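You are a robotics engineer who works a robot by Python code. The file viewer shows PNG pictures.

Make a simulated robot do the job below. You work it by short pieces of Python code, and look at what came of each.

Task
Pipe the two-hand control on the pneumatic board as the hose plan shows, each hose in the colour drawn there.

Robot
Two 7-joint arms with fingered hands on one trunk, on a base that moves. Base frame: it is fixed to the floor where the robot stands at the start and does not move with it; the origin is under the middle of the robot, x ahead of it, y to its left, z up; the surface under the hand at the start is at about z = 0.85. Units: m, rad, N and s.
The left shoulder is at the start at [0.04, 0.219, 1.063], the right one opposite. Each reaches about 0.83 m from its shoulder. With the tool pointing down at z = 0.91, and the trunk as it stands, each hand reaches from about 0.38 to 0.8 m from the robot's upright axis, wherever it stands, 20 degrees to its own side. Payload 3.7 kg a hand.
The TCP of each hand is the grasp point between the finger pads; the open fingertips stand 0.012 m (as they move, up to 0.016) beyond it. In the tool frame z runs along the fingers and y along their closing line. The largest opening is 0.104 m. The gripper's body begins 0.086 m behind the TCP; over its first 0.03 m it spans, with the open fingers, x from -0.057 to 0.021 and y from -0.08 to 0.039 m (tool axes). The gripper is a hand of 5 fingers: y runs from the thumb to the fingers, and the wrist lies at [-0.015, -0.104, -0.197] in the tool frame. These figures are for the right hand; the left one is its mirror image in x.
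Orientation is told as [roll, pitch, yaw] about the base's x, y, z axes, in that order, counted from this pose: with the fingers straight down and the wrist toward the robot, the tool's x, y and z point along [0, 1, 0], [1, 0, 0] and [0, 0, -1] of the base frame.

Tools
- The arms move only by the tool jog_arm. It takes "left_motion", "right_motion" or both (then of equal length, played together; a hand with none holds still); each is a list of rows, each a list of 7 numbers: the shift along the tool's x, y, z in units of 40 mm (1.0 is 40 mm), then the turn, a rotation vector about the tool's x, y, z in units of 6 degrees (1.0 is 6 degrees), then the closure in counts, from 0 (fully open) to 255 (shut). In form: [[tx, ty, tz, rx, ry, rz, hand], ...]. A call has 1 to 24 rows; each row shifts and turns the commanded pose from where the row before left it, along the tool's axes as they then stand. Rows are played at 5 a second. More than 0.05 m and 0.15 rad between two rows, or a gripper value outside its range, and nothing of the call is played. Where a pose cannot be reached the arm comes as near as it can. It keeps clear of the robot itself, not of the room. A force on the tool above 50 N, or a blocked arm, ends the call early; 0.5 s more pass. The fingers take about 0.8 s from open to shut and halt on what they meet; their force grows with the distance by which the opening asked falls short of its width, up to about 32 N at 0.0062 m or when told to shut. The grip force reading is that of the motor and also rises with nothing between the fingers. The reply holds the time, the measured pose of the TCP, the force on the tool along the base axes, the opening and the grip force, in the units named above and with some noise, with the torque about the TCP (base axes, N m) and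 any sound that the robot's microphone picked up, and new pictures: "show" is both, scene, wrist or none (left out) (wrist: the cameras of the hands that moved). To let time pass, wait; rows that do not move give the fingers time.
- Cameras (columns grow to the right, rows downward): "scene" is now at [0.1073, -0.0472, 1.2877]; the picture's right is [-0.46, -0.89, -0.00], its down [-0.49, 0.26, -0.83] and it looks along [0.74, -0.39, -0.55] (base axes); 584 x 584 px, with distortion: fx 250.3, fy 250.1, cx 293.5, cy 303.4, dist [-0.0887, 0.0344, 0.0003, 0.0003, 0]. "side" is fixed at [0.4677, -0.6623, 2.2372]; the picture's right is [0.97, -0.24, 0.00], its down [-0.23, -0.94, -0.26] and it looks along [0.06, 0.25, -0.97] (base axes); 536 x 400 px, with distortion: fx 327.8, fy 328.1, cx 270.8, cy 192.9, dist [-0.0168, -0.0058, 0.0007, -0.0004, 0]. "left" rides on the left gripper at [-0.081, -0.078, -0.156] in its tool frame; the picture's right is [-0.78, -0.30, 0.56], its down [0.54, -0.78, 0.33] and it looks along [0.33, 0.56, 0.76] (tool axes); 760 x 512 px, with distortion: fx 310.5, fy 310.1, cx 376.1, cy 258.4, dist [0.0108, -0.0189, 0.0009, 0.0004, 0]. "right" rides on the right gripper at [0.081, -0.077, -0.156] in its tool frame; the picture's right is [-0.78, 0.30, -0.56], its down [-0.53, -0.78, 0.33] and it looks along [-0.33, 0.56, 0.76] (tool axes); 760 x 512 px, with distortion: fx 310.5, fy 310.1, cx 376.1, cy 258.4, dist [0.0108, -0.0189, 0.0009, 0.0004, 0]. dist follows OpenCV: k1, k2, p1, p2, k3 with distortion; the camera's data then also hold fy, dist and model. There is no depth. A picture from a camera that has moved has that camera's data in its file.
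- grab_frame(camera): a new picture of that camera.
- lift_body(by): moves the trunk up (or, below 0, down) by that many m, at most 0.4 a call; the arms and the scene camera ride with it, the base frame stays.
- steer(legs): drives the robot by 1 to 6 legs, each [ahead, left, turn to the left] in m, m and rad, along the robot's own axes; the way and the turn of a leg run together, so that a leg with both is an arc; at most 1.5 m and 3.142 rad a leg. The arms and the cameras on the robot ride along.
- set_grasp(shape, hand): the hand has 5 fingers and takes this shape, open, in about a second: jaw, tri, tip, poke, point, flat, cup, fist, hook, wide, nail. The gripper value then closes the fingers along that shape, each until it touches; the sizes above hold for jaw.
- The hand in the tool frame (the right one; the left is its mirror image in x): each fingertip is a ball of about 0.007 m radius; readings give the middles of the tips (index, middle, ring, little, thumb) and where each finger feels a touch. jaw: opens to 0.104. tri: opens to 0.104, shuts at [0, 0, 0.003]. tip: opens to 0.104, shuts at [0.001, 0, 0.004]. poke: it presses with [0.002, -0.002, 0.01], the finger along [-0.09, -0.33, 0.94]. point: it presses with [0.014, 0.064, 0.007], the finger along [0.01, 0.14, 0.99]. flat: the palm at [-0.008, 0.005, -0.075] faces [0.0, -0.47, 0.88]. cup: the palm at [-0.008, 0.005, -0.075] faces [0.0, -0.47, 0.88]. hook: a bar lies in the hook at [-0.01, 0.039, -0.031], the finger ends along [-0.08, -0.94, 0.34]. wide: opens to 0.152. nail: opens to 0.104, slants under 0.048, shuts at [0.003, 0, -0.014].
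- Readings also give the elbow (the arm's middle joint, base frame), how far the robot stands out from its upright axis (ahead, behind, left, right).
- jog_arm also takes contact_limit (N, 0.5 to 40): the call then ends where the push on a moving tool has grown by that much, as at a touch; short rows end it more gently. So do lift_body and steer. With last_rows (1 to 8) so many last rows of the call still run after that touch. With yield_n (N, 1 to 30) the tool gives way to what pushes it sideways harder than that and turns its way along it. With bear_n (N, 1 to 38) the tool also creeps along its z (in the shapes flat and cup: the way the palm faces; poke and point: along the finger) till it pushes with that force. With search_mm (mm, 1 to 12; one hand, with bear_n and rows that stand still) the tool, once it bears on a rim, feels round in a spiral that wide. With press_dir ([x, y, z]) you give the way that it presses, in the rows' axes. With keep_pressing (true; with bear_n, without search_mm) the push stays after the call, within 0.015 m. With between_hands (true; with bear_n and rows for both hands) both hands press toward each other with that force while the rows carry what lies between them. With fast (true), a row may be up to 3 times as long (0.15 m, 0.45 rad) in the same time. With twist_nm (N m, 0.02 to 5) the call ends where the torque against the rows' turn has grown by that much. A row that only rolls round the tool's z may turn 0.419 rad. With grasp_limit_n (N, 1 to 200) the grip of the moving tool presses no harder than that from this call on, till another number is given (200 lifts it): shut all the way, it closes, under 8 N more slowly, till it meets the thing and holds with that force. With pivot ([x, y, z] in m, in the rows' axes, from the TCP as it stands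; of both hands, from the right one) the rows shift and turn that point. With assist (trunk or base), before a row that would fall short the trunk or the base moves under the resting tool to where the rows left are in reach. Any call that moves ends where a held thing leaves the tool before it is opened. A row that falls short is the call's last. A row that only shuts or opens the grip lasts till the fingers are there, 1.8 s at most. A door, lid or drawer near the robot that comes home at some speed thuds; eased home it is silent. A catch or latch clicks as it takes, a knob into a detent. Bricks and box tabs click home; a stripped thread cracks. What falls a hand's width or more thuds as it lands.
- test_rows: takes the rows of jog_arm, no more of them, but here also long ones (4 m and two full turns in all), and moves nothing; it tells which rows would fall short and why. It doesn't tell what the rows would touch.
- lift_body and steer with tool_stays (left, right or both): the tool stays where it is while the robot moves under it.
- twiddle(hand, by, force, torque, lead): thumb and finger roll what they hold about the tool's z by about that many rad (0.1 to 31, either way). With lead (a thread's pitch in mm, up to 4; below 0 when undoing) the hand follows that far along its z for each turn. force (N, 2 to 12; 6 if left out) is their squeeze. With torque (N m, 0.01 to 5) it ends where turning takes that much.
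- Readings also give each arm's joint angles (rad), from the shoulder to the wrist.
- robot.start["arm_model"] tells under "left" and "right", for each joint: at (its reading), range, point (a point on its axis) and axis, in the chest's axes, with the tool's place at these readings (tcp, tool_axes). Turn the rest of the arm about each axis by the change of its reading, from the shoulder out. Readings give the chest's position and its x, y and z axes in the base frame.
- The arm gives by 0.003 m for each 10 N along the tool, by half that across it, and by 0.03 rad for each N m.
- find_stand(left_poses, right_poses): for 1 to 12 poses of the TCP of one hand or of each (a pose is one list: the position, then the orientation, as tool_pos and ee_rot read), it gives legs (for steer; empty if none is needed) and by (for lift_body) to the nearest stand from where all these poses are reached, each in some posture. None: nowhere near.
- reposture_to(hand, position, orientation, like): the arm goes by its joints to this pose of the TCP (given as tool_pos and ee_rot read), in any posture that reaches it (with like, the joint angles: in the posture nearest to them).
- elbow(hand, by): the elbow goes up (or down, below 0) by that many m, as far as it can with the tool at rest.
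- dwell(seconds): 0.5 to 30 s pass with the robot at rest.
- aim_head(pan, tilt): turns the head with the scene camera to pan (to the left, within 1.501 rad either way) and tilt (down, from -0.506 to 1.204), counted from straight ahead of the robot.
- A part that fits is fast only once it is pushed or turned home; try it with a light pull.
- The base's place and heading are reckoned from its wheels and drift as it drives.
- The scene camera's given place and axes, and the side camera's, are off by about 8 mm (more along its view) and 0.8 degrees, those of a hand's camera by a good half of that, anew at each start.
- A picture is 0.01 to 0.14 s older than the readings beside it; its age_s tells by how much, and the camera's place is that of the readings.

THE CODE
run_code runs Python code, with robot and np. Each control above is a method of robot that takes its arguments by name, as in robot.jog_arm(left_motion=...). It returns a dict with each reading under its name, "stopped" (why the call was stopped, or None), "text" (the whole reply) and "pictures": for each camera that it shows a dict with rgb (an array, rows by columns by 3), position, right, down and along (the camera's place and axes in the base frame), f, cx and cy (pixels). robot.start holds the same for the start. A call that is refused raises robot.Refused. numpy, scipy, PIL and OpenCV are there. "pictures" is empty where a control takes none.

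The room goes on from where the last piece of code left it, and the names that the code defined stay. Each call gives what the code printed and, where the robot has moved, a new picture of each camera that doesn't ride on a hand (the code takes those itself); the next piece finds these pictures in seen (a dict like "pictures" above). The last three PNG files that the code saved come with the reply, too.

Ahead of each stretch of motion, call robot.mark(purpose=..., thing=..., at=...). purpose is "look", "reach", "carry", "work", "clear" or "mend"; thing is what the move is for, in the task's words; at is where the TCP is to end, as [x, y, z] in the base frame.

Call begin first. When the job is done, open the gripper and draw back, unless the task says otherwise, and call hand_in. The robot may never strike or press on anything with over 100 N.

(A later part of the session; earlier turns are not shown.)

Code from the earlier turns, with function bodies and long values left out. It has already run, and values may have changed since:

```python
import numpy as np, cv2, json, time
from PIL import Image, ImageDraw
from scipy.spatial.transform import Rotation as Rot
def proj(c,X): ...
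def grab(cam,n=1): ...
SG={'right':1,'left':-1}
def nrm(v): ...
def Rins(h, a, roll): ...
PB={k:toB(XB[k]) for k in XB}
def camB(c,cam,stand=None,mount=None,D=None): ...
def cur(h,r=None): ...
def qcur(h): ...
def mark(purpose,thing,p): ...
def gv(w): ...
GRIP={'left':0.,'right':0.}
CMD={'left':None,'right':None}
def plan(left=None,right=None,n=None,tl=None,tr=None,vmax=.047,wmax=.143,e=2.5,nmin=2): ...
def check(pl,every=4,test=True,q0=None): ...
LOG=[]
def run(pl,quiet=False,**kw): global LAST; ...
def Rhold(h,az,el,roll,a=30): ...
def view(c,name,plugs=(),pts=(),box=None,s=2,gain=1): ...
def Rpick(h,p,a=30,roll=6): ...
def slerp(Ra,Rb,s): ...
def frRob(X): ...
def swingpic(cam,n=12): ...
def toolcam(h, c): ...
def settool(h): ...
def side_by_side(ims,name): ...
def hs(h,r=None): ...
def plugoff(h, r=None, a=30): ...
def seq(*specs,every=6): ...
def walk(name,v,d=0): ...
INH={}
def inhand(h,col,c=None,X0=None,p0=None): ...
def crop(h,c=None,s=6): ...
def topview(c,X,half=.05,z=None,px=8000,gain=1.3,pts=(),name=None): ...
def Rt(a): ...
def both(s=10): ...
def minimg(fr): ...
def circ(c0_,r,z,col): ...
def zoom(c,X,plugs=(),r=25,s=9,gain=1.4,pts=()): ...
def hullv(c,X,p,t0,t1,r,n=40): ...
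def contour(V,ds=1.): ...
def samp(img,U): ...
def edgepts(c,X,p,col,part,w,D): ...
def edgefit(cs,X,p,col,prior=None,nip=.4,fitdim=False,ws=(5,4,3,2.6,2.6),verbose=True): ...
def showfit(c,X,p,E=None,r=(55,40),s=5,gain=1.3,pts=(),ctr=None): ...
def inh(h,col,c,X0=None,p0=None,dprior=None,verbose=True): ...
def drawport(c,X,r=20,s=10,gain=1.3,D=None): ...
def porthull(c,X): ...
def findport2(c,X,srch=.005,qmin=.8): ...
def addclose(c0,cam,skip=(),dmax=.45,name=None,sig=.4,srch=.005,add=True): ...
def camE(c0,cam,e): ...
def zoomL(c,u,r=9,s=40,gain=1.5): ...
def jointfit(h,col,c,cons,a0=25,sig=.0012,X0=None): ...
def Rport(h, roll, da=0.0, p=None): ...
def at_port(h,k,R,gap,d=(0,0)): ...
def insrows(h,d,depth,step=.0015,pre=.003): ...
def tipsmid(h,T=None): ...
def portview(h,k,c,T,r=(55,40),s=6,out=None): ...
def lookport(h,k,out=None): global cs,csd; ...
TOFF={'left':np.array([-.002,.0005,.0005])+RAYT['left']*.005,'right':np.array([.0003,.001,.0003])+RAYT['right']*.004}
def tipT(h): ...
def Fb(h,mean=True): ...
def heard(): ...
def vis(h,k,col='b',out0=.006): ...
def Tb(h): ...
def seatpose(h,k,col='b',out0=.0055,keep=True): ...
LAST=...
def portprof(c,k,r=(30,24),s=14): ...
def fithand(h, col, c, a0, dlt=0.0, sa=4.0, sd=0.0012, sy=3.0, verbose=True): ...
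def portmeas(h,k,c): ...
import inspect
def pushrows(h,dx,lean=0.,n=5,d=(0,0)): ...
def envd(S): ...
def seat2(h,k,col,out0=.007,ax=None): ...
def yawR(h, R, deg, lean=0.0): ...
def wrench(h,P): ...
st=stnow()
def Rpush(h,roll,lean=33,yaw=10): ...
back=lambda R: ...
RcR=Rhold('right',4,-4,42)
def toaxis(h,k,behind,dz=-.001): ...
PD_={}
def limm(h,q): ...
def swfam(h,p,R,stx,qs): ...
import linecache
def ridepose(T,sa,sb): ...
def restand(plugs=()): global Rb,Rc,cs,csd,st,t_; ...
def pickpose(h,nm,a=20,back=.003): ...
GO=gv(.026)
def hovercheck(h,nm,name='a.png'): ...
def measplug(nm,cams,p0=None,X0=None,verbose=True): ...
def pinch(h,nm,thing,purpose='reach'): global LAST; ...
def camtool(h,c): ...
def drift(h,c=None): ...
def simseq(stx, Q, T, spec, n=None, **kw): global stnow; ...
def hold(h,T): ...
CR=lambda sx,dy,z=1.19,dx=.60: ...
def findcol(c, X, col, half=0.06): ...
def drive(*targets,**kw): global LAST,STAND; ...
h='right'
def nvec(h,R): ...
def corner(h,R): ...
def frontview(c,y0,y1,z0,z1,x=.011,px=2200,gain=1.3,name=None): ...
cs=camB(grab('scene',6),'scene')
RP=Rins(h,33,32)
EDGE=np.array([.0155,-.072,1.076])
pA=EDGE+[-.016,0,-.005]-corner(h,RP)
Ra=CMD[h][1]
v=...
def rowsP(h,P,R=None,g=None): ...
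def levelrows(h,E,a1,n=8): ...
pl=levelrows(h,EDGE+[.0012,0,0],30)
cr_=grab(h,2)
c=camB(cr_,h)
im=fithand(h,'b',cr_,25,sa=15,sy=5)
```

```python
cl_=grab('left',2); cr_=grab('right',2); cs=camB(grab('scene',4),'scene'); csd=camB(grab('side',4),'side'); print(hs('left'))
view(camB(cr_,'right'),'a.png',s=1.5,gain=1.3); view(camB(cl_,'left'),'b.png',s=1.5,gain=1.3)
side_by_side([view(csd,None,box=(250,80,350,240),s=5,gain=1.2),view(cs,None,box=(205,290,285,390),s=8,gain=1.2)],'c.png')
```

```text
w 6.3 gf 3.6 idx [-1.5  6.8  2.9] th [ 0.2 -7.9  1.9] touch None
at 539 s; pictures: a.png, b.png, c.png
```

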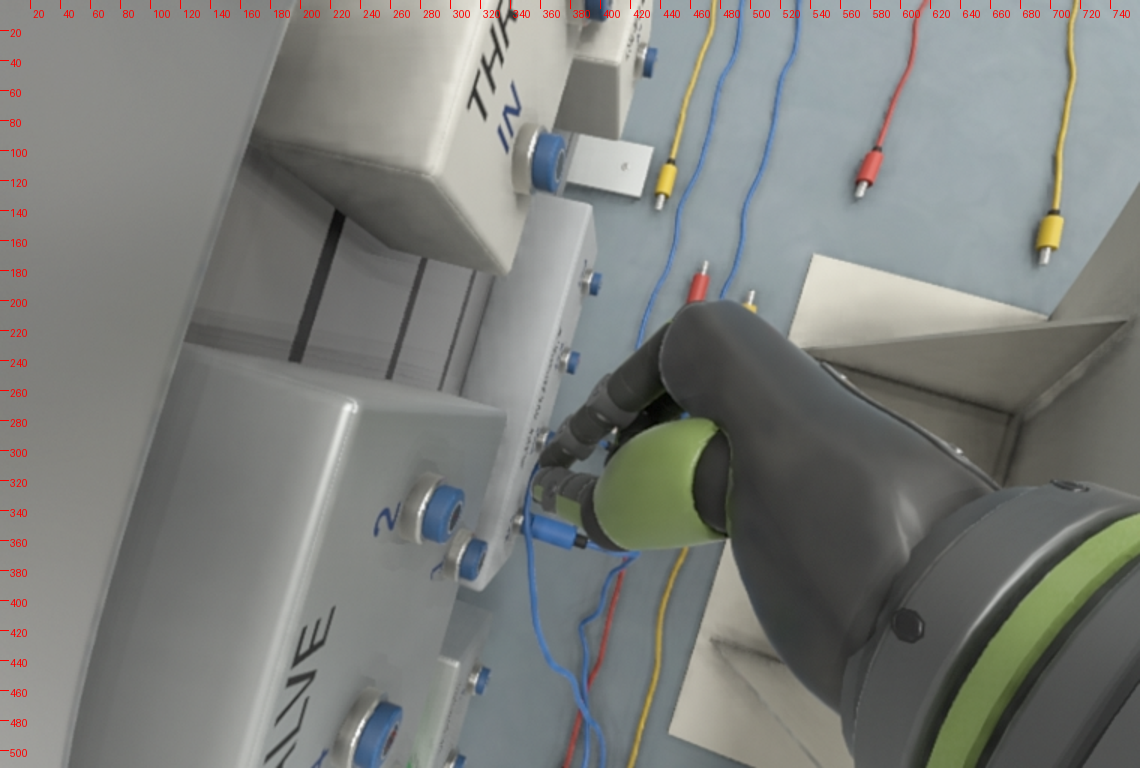

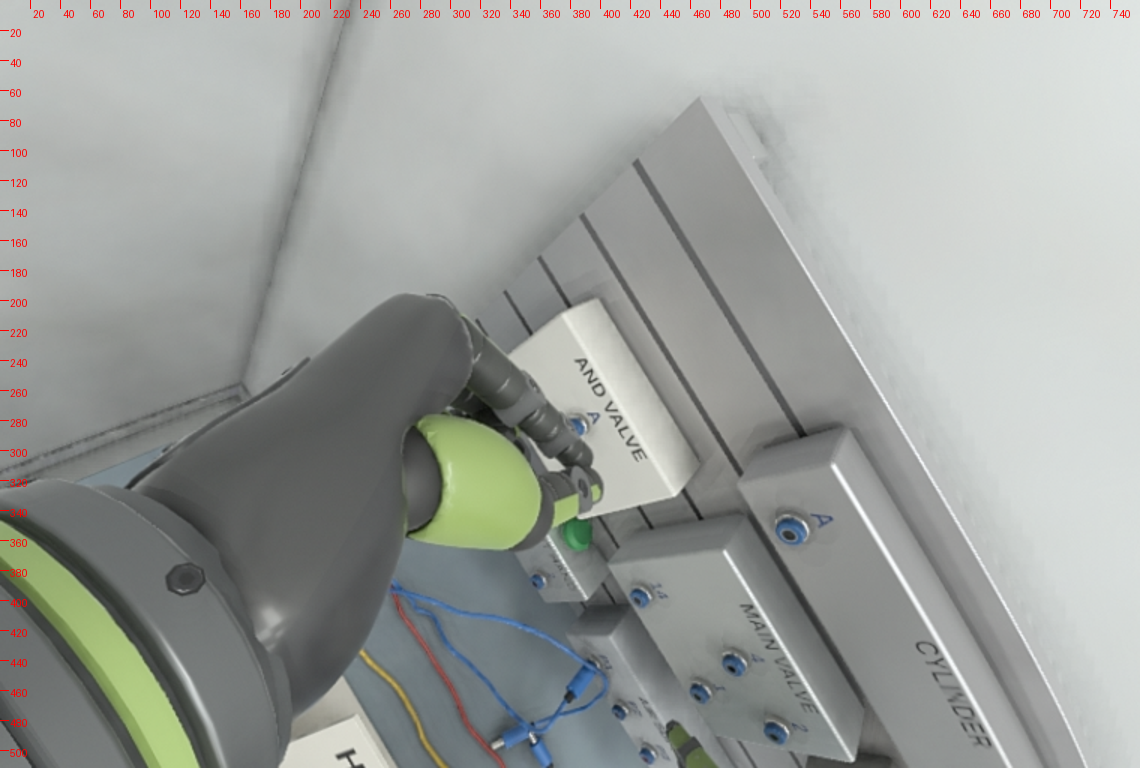

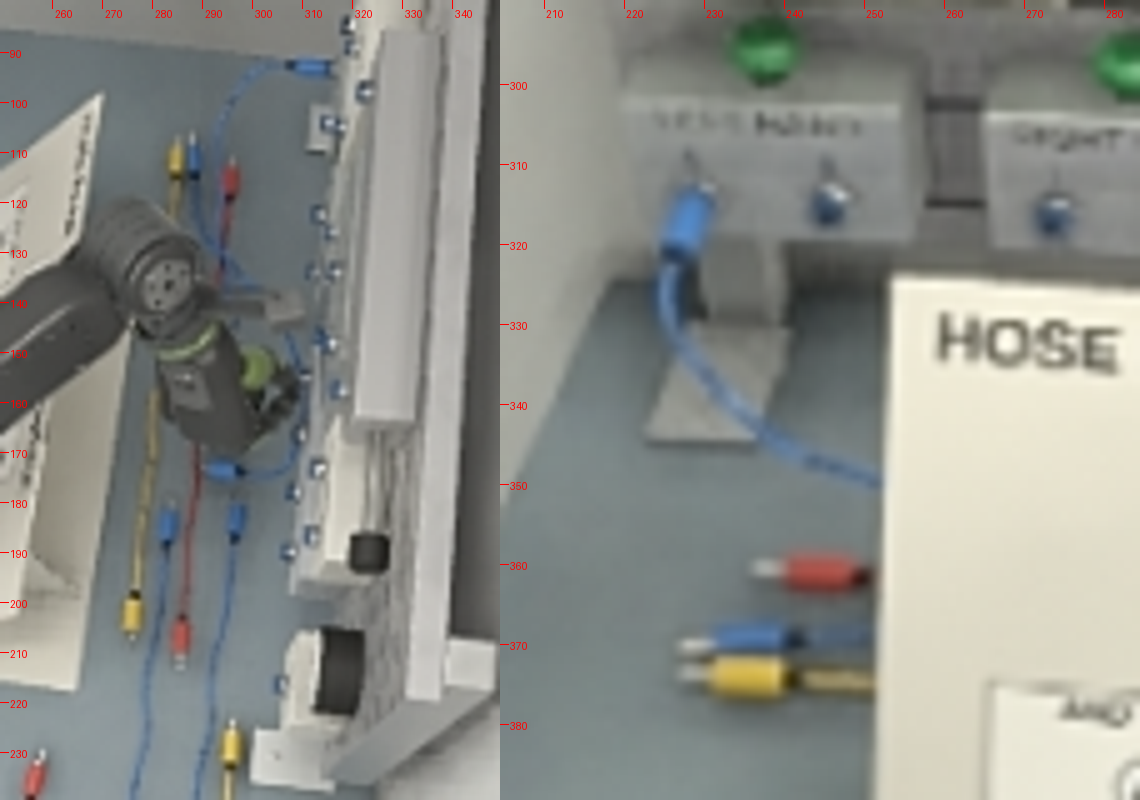

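```python
hits=[k_ for k_ in linecache.cache if k_.startswith('code') and any(("'nail'" in l or "'tri'" in l) for l in linecache.cache[k_][2]) and int(k_[4:])<165]
print(hits)
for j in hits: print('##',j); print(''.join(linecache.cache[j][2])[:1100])
for i,r in enumerate(LOG):
    for h_ in ('left','right'):
        if r.get(h_+'_shape') in ('nail','tri'): print(i,r['t'],h_,r[h_+'_shape'],hs(h_,r)[:170].replace('None, ',''))
r=[r for r in LOG if abs(r['t']-532)<1.2][-1]; print(hs('left',r))
```

```text
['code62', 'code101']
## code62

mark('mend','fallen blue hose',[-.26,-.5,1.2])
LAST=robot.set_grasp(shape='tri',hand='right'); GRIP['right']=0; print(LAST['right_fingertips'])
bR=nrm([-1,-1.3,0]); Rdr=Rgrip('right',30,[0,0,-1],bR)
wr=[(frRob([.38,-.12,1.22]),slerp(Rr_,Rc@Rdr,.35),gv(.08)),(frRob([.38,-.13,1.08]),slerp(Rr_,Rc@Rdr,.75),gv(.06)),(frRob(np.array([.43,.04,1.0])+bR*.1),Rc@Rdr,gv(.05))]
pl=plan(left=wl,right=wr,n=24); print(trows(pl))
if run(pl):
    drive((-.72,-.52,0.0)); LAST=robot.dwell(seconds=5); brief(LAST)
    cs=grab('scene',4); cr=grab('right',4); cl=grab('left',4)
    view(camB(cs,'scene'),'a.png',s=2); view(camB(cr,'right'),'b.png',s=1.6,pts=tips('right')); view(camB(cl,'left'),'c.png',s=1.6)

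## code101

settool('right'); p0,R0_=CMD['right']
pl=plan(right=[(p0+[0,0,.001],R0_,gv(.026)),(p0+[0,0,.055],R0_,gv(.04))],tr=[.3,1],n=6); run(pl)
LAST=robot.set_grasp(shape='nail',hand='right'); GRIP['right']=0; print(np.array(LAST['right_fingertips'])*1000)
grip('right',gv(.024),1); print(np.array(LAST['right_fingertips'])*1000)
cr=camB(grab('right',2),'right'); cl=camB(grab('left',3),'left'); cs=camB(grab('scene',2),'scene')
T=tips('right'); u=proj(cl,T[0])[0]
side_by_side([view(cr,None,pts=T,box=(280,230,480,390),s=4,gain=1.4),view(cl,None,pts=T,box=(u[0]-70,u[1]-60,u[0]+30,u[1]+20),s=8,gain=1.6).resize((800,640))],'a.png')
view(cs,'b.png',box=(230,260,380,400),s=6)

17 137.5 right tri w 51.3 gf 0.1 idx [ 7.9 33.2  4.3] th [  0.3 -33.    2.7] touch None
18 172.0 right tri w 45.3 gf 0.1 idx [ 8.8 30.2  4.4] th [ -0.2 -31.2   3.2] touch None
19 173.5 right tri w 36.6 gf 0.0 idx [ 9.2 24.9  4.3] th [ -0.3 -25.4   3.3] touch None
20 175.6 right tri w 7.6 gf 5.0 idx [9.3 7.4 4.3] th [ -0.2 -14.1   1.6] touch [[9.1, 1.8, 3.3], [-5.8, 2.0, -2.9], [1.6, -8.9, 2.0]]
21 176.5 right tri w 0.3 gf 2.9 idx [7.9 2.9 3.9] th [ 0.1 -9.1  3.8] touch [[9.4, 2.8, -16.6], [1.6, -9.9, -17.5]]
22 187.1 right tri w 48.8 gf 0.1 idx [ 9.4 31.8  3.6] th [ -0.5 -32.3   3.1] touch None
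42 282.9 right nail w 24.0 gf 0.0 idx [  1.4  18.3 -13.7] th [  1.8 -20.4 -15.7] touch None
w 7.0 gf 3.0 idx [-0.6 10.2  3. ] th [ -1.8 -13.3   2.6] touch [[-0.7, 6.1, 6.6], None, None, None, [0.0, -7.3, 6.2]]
at 539 s; pictures: none, as the robot has not moved
```

```python
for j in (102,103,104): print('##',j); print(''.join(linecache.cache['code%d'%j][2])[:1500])
print(np.array(LOG[42]['right_fingertips'])*1000); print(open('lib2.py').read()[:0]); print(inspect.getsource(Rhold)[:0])
src=open('lib2.py').read(); i=src.index('def nrm'); print(src[i:i+1200])
```

```text
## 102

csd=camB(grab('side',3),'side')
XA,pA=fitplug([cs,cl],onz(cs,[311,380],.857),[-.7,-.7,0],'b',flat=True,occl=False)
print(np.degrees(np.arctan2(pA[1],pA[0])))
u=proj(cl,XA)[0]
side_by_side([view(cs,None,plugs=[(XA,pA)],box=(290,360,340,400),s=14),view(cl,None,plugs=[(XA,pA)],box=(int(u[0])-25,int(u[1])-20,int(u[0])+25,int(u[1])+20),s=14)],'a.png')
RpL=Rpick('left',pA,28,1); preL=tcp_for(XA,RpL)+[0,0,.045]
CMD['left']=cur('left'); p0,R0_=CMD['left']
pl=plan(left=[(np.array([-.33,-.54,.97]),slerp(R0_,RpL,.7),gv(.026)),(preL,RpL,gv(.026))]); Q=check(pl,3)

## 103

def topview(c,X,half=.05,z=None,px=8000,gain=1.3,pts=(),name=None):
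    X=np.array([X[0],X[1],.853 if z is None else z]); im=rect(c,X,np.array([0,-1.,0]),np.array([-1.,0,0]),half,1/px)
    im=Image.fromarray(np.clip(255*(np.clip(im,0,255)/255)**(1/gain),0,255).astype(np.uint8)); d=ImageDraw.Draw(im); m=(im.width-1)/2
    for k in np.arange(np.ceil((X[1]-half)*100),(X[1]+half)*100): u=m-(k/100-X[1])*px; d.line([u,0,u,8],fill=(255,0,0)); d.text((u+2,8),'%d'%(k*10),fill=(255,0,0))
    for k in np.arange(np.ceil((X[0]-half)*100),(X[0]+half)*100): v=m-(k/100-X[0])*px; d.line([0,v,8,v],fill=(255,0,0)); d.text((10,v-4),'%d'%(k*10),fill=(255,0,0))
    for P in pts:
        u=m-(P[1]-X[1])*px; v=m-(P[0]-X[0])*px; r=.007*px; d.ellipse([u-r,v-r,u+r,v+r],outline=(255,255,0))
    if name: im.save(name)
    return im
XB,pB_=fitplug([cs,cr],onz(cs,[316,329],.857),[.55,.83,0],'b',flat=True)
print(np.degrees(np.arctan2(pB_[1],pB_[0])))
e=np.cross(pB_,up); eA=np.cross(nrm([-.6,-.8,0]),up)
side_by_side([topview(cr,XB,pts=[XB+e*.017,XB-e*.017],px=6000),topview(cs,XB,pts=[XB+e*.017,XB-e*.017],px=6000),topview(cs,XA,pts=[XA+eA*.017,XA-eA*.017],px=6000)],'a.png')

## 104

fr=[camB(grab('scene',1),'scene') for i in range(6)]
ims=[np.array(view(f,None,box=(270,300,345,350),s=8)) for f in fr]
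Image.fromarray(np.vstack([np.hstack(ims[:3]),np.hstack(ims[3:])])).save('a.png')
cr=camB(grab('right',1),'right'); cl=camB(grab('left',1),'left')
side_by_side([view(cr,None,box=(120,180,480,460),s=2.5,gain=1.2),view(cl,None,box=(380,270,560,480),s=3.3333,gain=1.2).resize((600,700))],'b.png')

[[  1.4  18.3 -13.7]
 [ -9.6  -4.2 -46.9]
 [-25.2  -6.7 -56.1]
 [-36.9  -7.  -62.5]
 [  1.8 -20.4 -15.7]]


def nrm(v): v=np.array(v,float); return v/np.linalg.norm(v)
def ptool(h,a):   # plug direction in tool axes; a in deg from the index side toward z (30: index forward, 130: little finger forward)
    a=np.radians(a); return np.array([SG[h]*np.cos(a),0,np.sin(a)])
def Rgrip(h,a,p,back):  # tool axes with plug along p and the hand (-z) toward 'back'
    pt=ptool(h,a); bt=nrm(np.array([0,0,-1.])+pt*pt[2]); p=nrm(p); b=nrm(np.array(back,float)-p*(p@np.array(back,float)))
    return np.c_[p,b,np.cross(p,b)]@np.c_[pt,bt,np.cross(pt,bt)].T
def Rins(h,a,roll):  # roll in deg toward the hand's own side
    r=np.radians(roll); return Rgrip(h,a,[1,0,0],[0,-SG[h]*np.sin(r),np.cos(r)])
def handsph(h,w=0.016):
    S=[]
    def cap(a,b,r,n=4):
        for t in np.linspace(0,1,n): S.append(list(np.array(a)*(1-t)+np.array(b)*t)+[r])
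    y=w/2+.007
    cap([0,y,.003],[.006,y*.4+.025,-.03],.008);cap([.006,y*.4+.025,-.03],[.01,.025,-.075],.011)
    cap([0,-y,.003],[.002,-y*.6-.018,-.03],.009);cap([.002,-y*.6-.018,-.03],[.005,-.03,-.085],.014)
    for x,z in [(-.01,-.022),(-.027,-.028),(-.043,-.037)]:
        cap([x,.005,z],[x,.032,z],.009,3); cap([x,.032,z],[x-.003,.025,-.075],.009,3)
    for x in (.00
at 539 s; pictures: none, as the robot has not moved
```

```python
settool('left'); settool('right'); pa,Ra=CMD['right']
pl=plan(right=[(pa+[-.022,-.008,.035],Ra,GO),(np.array([-.10,-.11,1.19]),RcR,GO)],left=[(np.array([-.11,.19,1.20]),Rhold('left',-25,0,25,22),GO)],n=10); check(pl,0,test=False)
mark('clear','second blue hose',pl['right']['P'][-1]); run(pl,quiet=True,grasp_limit_n=5)
mark('reach','third blue hose',[-.089,-.628,.86]); drive((-.70,-.64,0)); restand()
for nm in ('b3b','b4b'): measplug(nm,[cs])
view(cs,'a.png',box=(130,290,430,480),s=3.3,gain=1.2)
```

```text
rows 10
left card 0.113 gus 0.250 board 0.084 table 0.312 wall 0.106 other 0.176 chest 0.161 -err -0.000 lim 0.187
right card 0.053 gus 0.154 board 0.015 table 0.204 wall 0.122 other 0.176 chest 0.131 -err -0.000 lim 0.276
stand [-0.694 -0.645 -0.015  1.237] None []
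  stand fit n 5 shift [-9.9 10.5  1.5] rms 0.13
  st [-0.703 -0.636 -0.013  1.237]
b3b [ -91.8 -625.5  857. ] az -90.1 moved 3.1
b4b [ -46.5 -611.6  857. ] az -93.9 moved 3.5
at 547 s; pictures: scene, side, a.png
```

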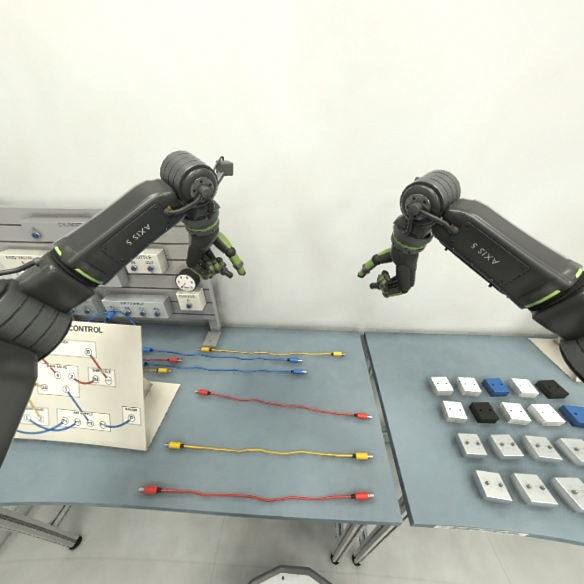

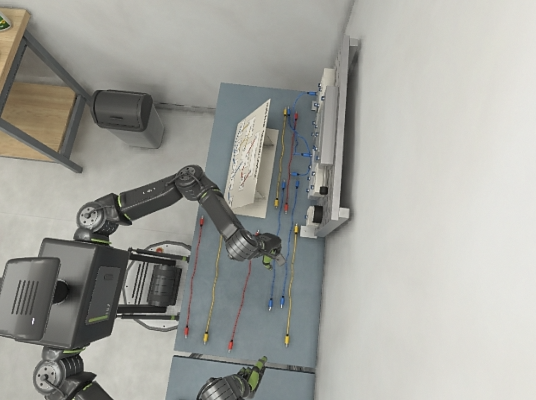

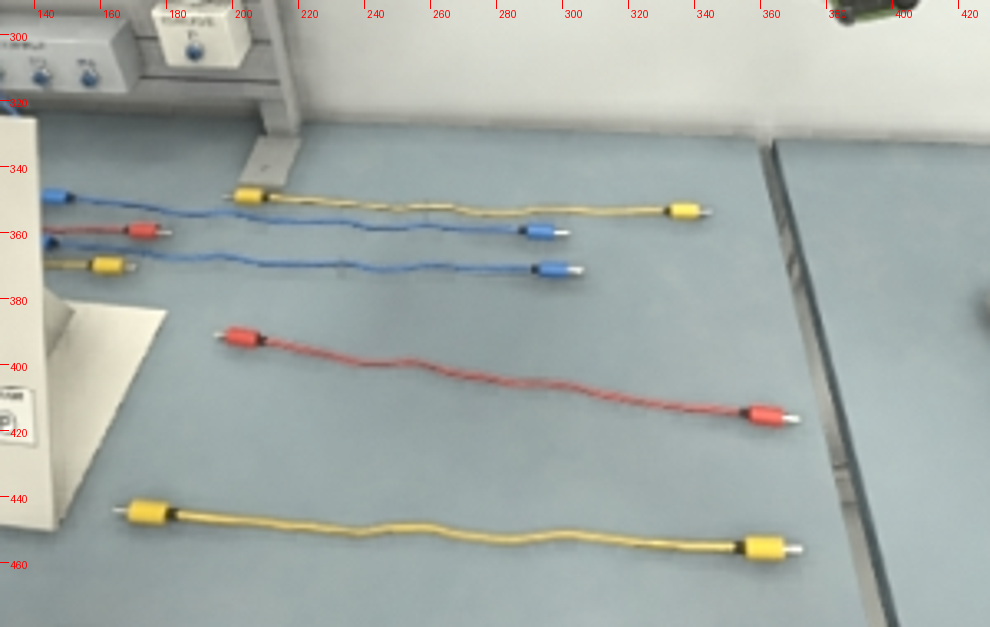

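```python
h='left'; settool('left'); settool('right')
NM={'left':np.array([-.0016,-.001,-.0147]),'right':np.array([.0016,-.001,-.0147])}
def nailpose(h,nm,a=0,back=0.,z=.8625):
    X,p=PB[nm],PD_[nm]; R=Rpick(h,p,a,0); G=X-p*back-R@(NM[h]+TOFF[h]*.7); G[2]=z-(R@NM[h])[2]; return G,R
G,Rp=nailpose(h,'b3b'); Ra=CMD[h][1]; GN=gv(.024)
Q={h_:qcur(h_) for h_ in CMD}; T={h_:CMD[h_] for h_ in CMD}
Q1,T1=simseq(st,Q,T,dict(left=[(np.array([-.11,-.54,1.04]),slerp(Ra,Rp,.6),GN),(G+[0,.006,.06],slerp(Ra,Rp,.97),GN),(G+[0,0,.02],Rp,GN)]),every=4)
Q2,T2=simseq(st,Q1,T1,dict(left=[(np.array([-.11,-.68,.89]),Rp),(np.array([-.15,-.81,.86]),Rpick(h,nrm([-.2,-1,0]),0,0))]))
```

```text
rows 14
   4 l [-0.11 -0.5   1.14] [ 1.59  0.56 -1.25  1.48 -2.01  1.69 -1.3 ] sw 76
   8 l [-0.11 -0.54  1.03] [ 1.46  0.49 -1.42  1.53 -2.2   1.45 -1.59] sw 82
   12 l [-0.09 -0.62  0.9 ] [ 1.31  0.24 -1.61  1.25 -2.4   1.13 -1.87] sw 86
   14 l [-0.09 -0.62  0.87] [ 1.26  0.2  -1.64  1.17 -2.44  1.06 -1.88] sw 87
left card 0.123 gus 0.171 board 0.127 table 0.006 wall 0.165 other 0.098 chest 0.116 -err -0.000 lim 0.194
    {'l': ([1.26, 0.2, -1.64, 1.17, -2.44, 1.06, -1.88], 87)}
rows 7
left card 0.127 gus 0.176 board 0.255 table -0.002 wall 0.168 other 0.083 chest 0.058 -err -0.000 lim 0.132
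    {'l': ([1.21, -0.27, -1.67, 0.83, -2.45, 1.02, -1.94], 82)}
at 547 s; pictures: none, as the robot has not moved
```

```python
mark('reach','third blue hose',G)
LAST=robot.set_grasp(shape='nail',hand=h); GRIP[h]=0; settool(h); Ra=CMD[h][1]
pl=plan(left=[(np.array([-.11,-.54,1.04]),slerp(Ra,Rp,.6),GN),(G+[0,.006,.06],slerp(Ra,Rp,.97),GN),(G+[0,0,.02],Rp,GN)],n=15); run(pl,quiet=True)
cl_=grab(h,3); cl=camB(cl_,h); CMD[h]=toolcam(h,cl_); X,p=measplug('b3b',[cl]); print(np.array(LAST[h+'_fingertips'])*1000)
cr=camB(grab('right',3),'right'); cs=camB(grab('scene',3),'scene'); T_=CMD[h]; f=T_[0]+(np.array(LAST[h+'_fingertips'])+TOFF[h])@T_[1].T
u=proj(cr,f[0])[0].round(); us=proj(cs,f[0])[0].round()
side_by_side([view(cl,None,box=(320,225,460,345),s=4,gain=1.5,pts=f,plugs=[(X,p)]),view(cr,None,box=(u[0]-40,u[1]-40,u[0]+40,u[1]+40),s=6,gain=1.5,pts=f),view(cs,None,box=(us[0]-30,us[1]-40,us[0]+30,us[1]+20),s=8,gain=1.4)],'a.png')
```

```text
b3b [ -91.6 -627.2  857. ] az -87.9 moved 1.7
[[ -2.8  19.4 -14.4]
 [  9.2  -3.9 -47.1]
 [ 25.5  -7.6 -54.9]
 [ 36.5  -8.  -62.2]
 [ -2.3 -20.4 -14.5]]
at 552 s; pictures: scene, side, a.png
```

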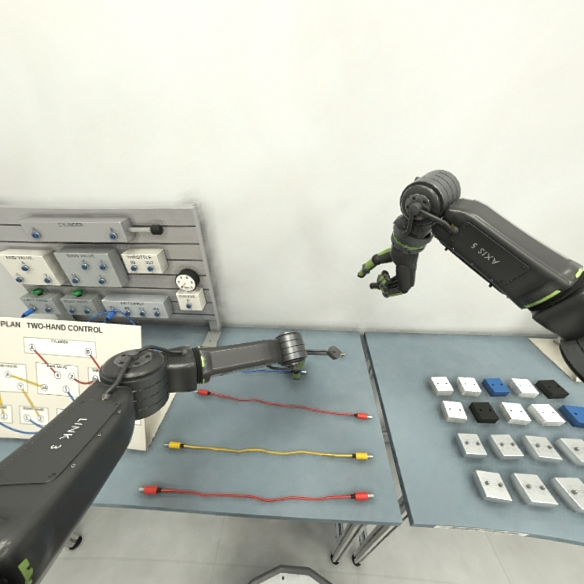

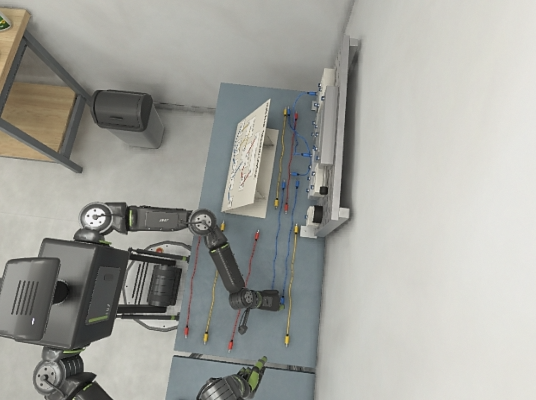

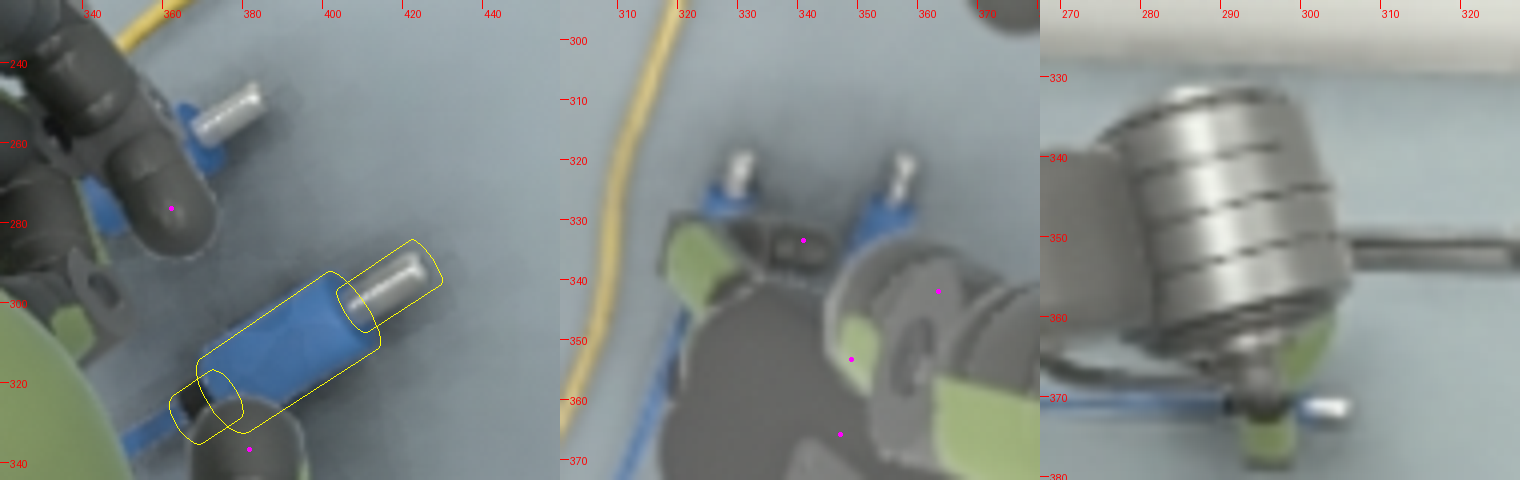

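```python
def npinch(h,nm,thing,purpose='reach',back=0.,a=0,f=5):
    global LAST
    G,R=nailpose(h,nm,a=a,back=back); mark(purpose,thing,G+[0,0,-.003])
    pl=plan(**{h:[(G+[0,0,.003],R,GRIP[h]),(G+[0,0,-.009],R,GRIP[h])]},n=7,e=.5,**{'t'+h[0]:[.43,1]})
    LAST=robot.jog_arm(**{h+'_motion':pl[h]['rows'].tolist()},contact_limit=3); LOG.append(LAST)
    tz=lambda:((cur(h)[0]+np.array(LAST[h+'_fingertips'])[[0,4]]@R.T)[:,2]*1000).round(1)
    print('  down:',tz(),Fb(h),'stopped' if LAST['stopped'] else 'NO STOP',hs(h)[40:].replace('None, ',''))
    if tz().min()>866: CMD[h]=None; raise RuntimeError('stopped high')
    LAST=robot.jog_arm(**{h+'_motion':[[0,0,0,0,0,0,255]]},grasp_limit_n=f,bear_n=3,press_dir=(R.T@[0,0,-1]).tolist()); GRIP[h]=255; LOG.append(LAST)
    c_=settool(h); print('  shut:',tz(),Fb(h),hs(h).replace('None, ','')); return c_
def ncrop(h,c=None,s=5): c=c or grab(h,2); return view(c,None,box=(325,255,445,345) if h=='left' else (310,255,430,345),s=s,gain=1.5)
c1=npinch(h,'b3b','third blue hose',back=-.001); ncrop(h,c1).save('a.png')
```

```text
down: [858.2 858.6] [-0.9  0.2  0. ] stopped  [ -2.9 -20.7 -14.9] touch None
  shut: [858.3 860.2] [-0.4  0.4  3.2] w 9.4 gf 5.6 idx [ -3.3  11.7 -14.4] th [ -3.2 -13.1 -16.3] touch [[-3.4, 6.2, -13.7], [-3.0, -8.3, -14.7]]
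at 556 s; pictures: scene, side, a.png
```

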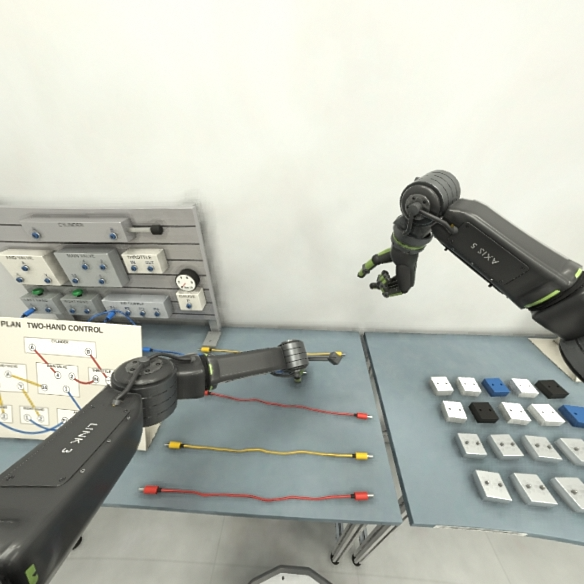

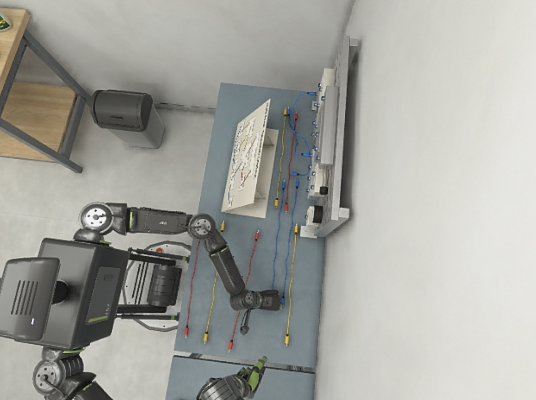

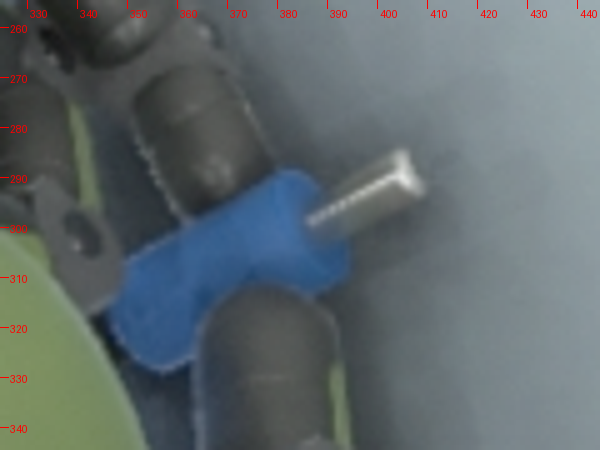

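```python
pa,Ra=CMD[h]; Rd=Rpick(h,nrm([-.2,-1,0]),0,0); pe=np.array([-.165,-.80,pa[2]+.03])
mark('carry','third blue hose: draw it out from behind the card',pe)
pl=plan(left=[(pa+[0,-.002,.016],Ra),(pa+[-.012,-.05,.035],slerp(Ra,Rd,.3)),(pe,Rd)],tl=[.16,.45,1],n=13); run(pl,quiet=True)
IM=[ncrop(h,s=4)]; print(LAST['t'],hs(h).replace('None, ',''))
for i in range(2):
    LAST=robot.dwell(seconds=10); IM.append(ncrop(h,s=4)); print(LAST['t'],hs(h).replace('None, ',''))
side_by_side(IM,'a.png')
```

```text
559.7 w 9.0 gf 5.2 idx [ -3.3  11.7 -14.4] th [ -3.1 -13.2 -15. ] touch [[-2.9, 5.8, -12.9], [-2.8, -7.2, -13.4]]
569.7 w 8.0 gf 5.5 idx [ -3.1  11.1 -13.3] th [ -1.5 -12.9 -14.2] touch [[-2.7, 5.1, -13.0], [-1.6, -8.4, -12.9]]
579.7 w 7.4 gf 5.1 idx [ -3.7   9.3 -12.7] th [ -1.5 -12.9 -14.2] touch [[-2.8, 5.6, -12.0], [-3.0, -7.9, -13.4]]
at 580 s; pictures: scene, side, a.png
```

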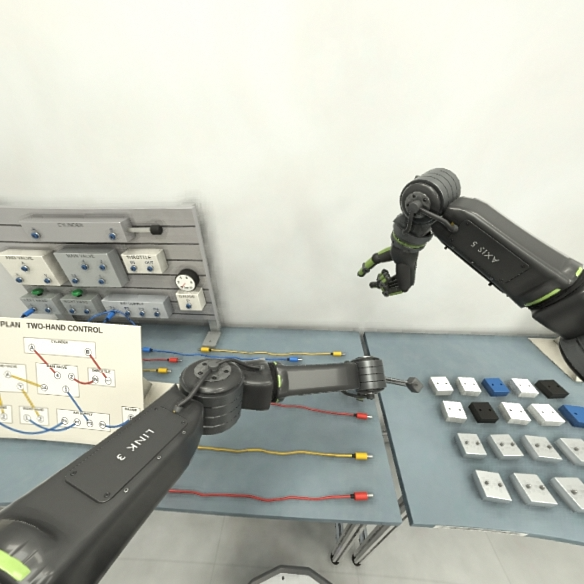

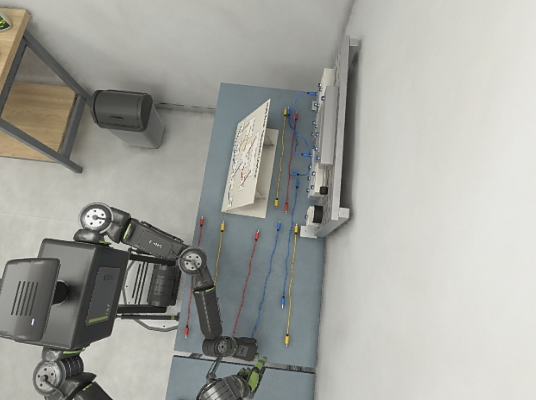

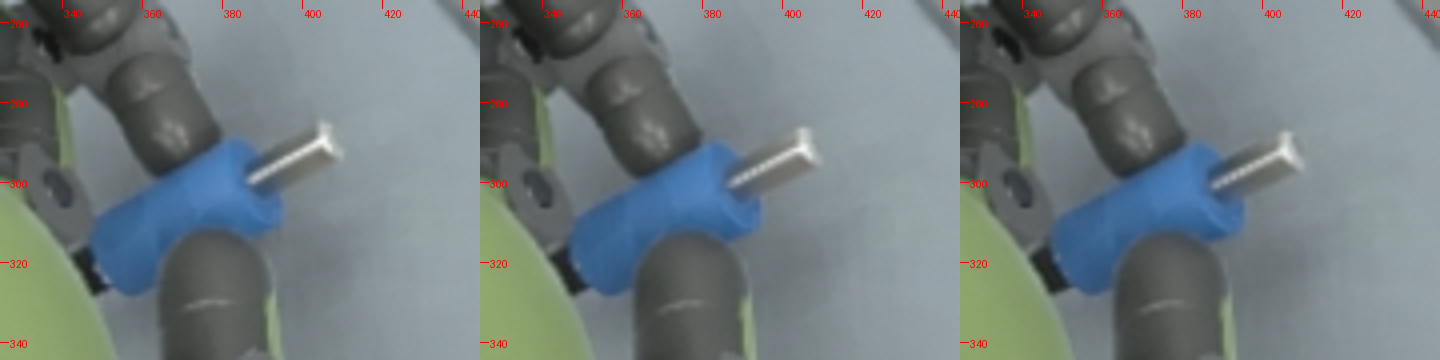

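```python
LAST=robot.jog_arm(left_motion=[[0,0,0,0,0,0,255]],grasp_limit_n=12); IM=[ncrop(h,s=4)]; print(LAST['t'],hs(h).replace('None, ',''),LAST['stopped'])
for i in range(2):
    LAST=robot.dwell(seconds=8); IM.append(ncrop(h,s=4)); print(LAST['t'],hs(h).replace('None, ',''),heard())
    if not LAST.get(h+'_touch'): break
side_by_side(IM,'a.png')
```

```text
580.4 w 6.6 gf 12.2 idx [ -3.7   9.3 -12.7] th [ -1.6 -13.5 -16. ] touch [[-2.8, 4.7, -11.5], [-2.8, -8.6, -13.1]] None
588.5 w 5.8 gf 11.4 idx [ -4.1   9.  -12.6] th [ -4.7 -13.2 -15.1] touch [[-2.6, 4.5, -11.0], [-4.2, -7.6, -12.9]] []
596.5 w 5.7 gf 11.6 idx [ -5.    9.1 -13.6] th [ -3.  -12.5 -15.5] touch [[-3.5, 5.9, -10.8], [-4.6, -7.3, -13.5]] []
at 596 s; pictures: scene, side, a.png
```

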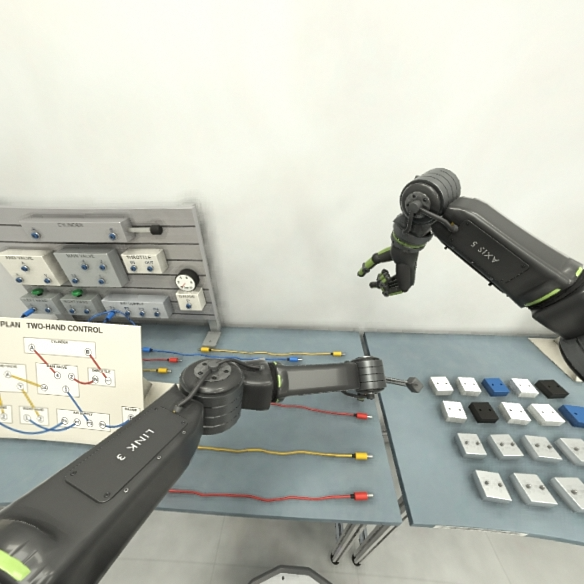

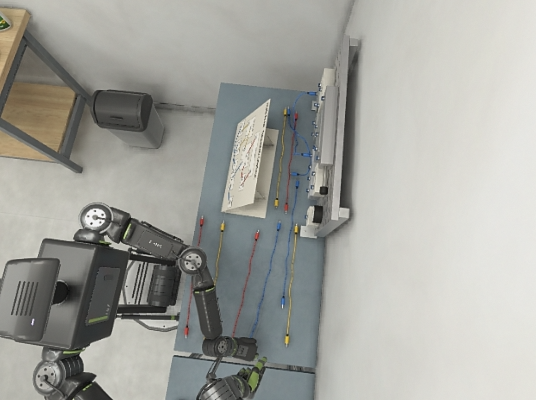

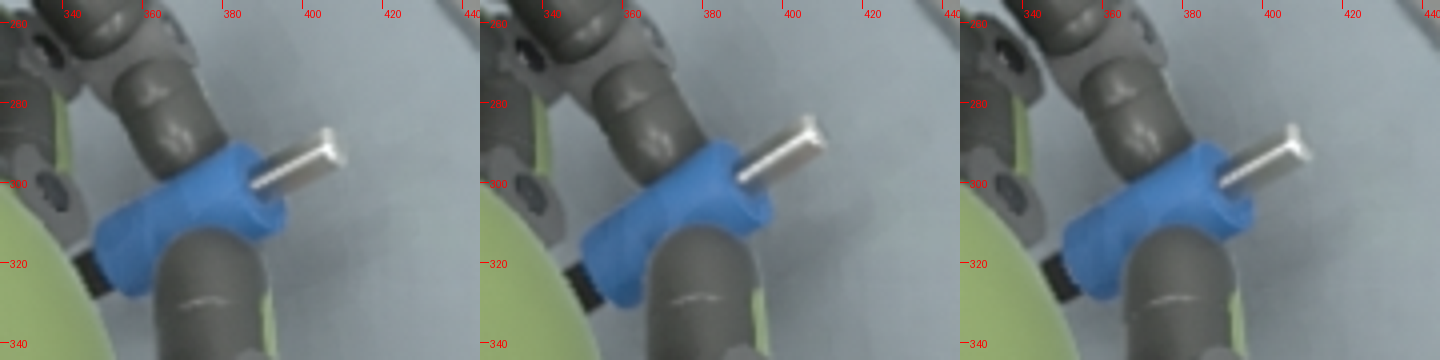

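```python
def setdown(h,thing,g):
    global LAST
    settool(h); pa,Ra=CMD[h]; z=(pa+Ra@np.array(LAST[h+'_fingertips'])[[0,4]].mean(0))[2]; d=np.array([0,0,.8595-z]); mark('carry',thing,pa+d)
    run(plan(**{h:[(pa+d,Ra)]},n=4),quiet=True); mark('clear',thing,pa+d+[0,0,.03]); GRIP[h]=g
    LAST=robot.jog_arm(**{h+'_motion':[[0,0,0,0,0,0,g]]})
setdown(h,'third blue hose',GN); pa,Ra=CMD[h]
G,Rp=nailpose(h,'b4b'); mark('reach','fourth blue hose',G)
pl=plan(left=[(pa+[0,.002,.025],Ra),((pa+G)/2+[0,0,.045],slerp(Ra,Rp,.5)),(G+[-.002,-.004,.034],Rp),(G+[0,0,.02],Rp)],tl=[.18,.5,.85,1],n=12); check(pl,0,test=False); run(pl,quiet=True)
cl_=grab(h,3); cl=camB(cl_,h); CMD[h]=toolcam(h,cl_); X,p=measplug('b4b',[cl]); view(cl,'a.png',box=(320,225,460,345),s=4,gain=1.5,plugs=[(X,p)])
```

```text
rows 12
left card 0.135 gus 0.189 board 0.217 table -0.013 wall 0.118 other 0.087 chest 0.064 -err -0.000 lim 0.182
b4b [ -44.  -612.4  857. ] az -86.4 moved 2.6
at 602 s; pictures: scene, side, a.png
```

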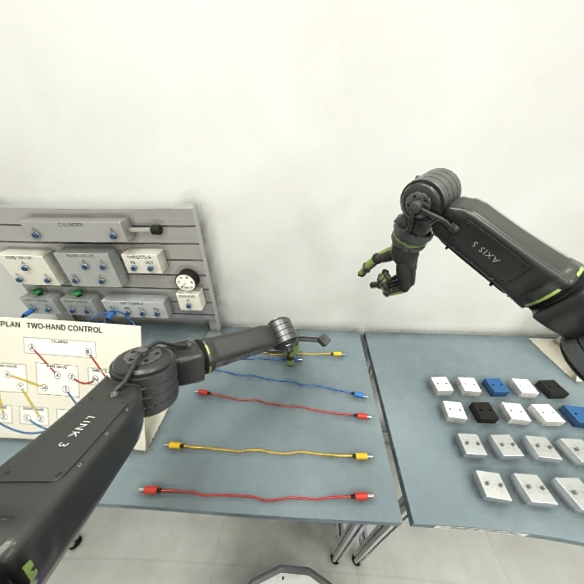

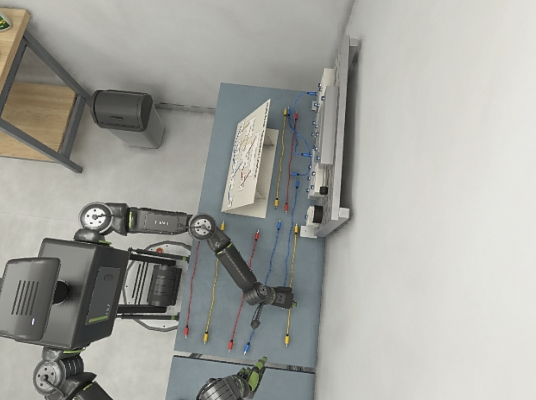

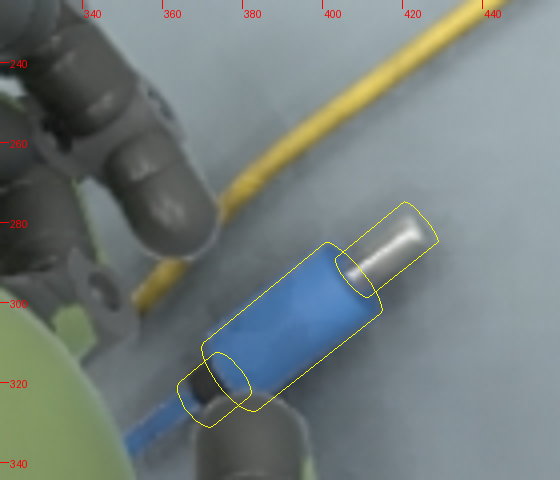

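```python
GRIP[h]=gv(.021); c1=npinch(h,'b4b','fourth blue hose',back=.001)
pa,Ra=CMD[h]; Rd=Rpick(h,nrm([-.15,-1,0]),0,0); pe=np.array([-.105,-.765,pa[2]+.002])
mark('carry','fourth blue hose: draw it out from behind the card',pe)
pl=plan(left=[(pa+[0,-.002,.016],Ra),(pa+[-.015,-.045,.03],slerp(Ra,Rd,.3)),(pe+[.006,.018,.014],Rd),(pe,Rd)],tl=[.14,.38,.8,1],n=15); check(pl,0,test=False); run(pl,quiet=True); print(hs(h).replace('None, ',''))
cs=camB(grab('scene',2),'scene'); csd=camB(grab('side',3),'side'); topview(csd,[-.13,-.45],half=.3,z=.857,px=1200,name='a.png')
```

```text
down: [857.3 857.9] [-0.   0.9  0.2] stopped  [ -3.2 -18.9 -14.9] touch None
  shut: [858.2 859.3] [0.3 0.9 2.2] w 9.0 gf 5.5 idx [ -3.8   9.6 -14. ] th [ -2.7 -14.  -15.1] touch [[-4.2, 4.8, -14.0], [-3.8, -8.3, -13.4]]
rows 15
left card 0.146 gus 0.198 board 0.216 table -0.016 wall 0.116 other 0.099 chest 0.063 -err -0.000 lim 0.168
w 8.3 gf 5.4 idx [ -3.8   9.6 -14. ] th [ -2.7 -14.  -15.1] touch [[-3.4, 5.3, -12.5], [-3.0, -8.0, -13.0]]
at 609 s; pictures: scene, side, a.png
```

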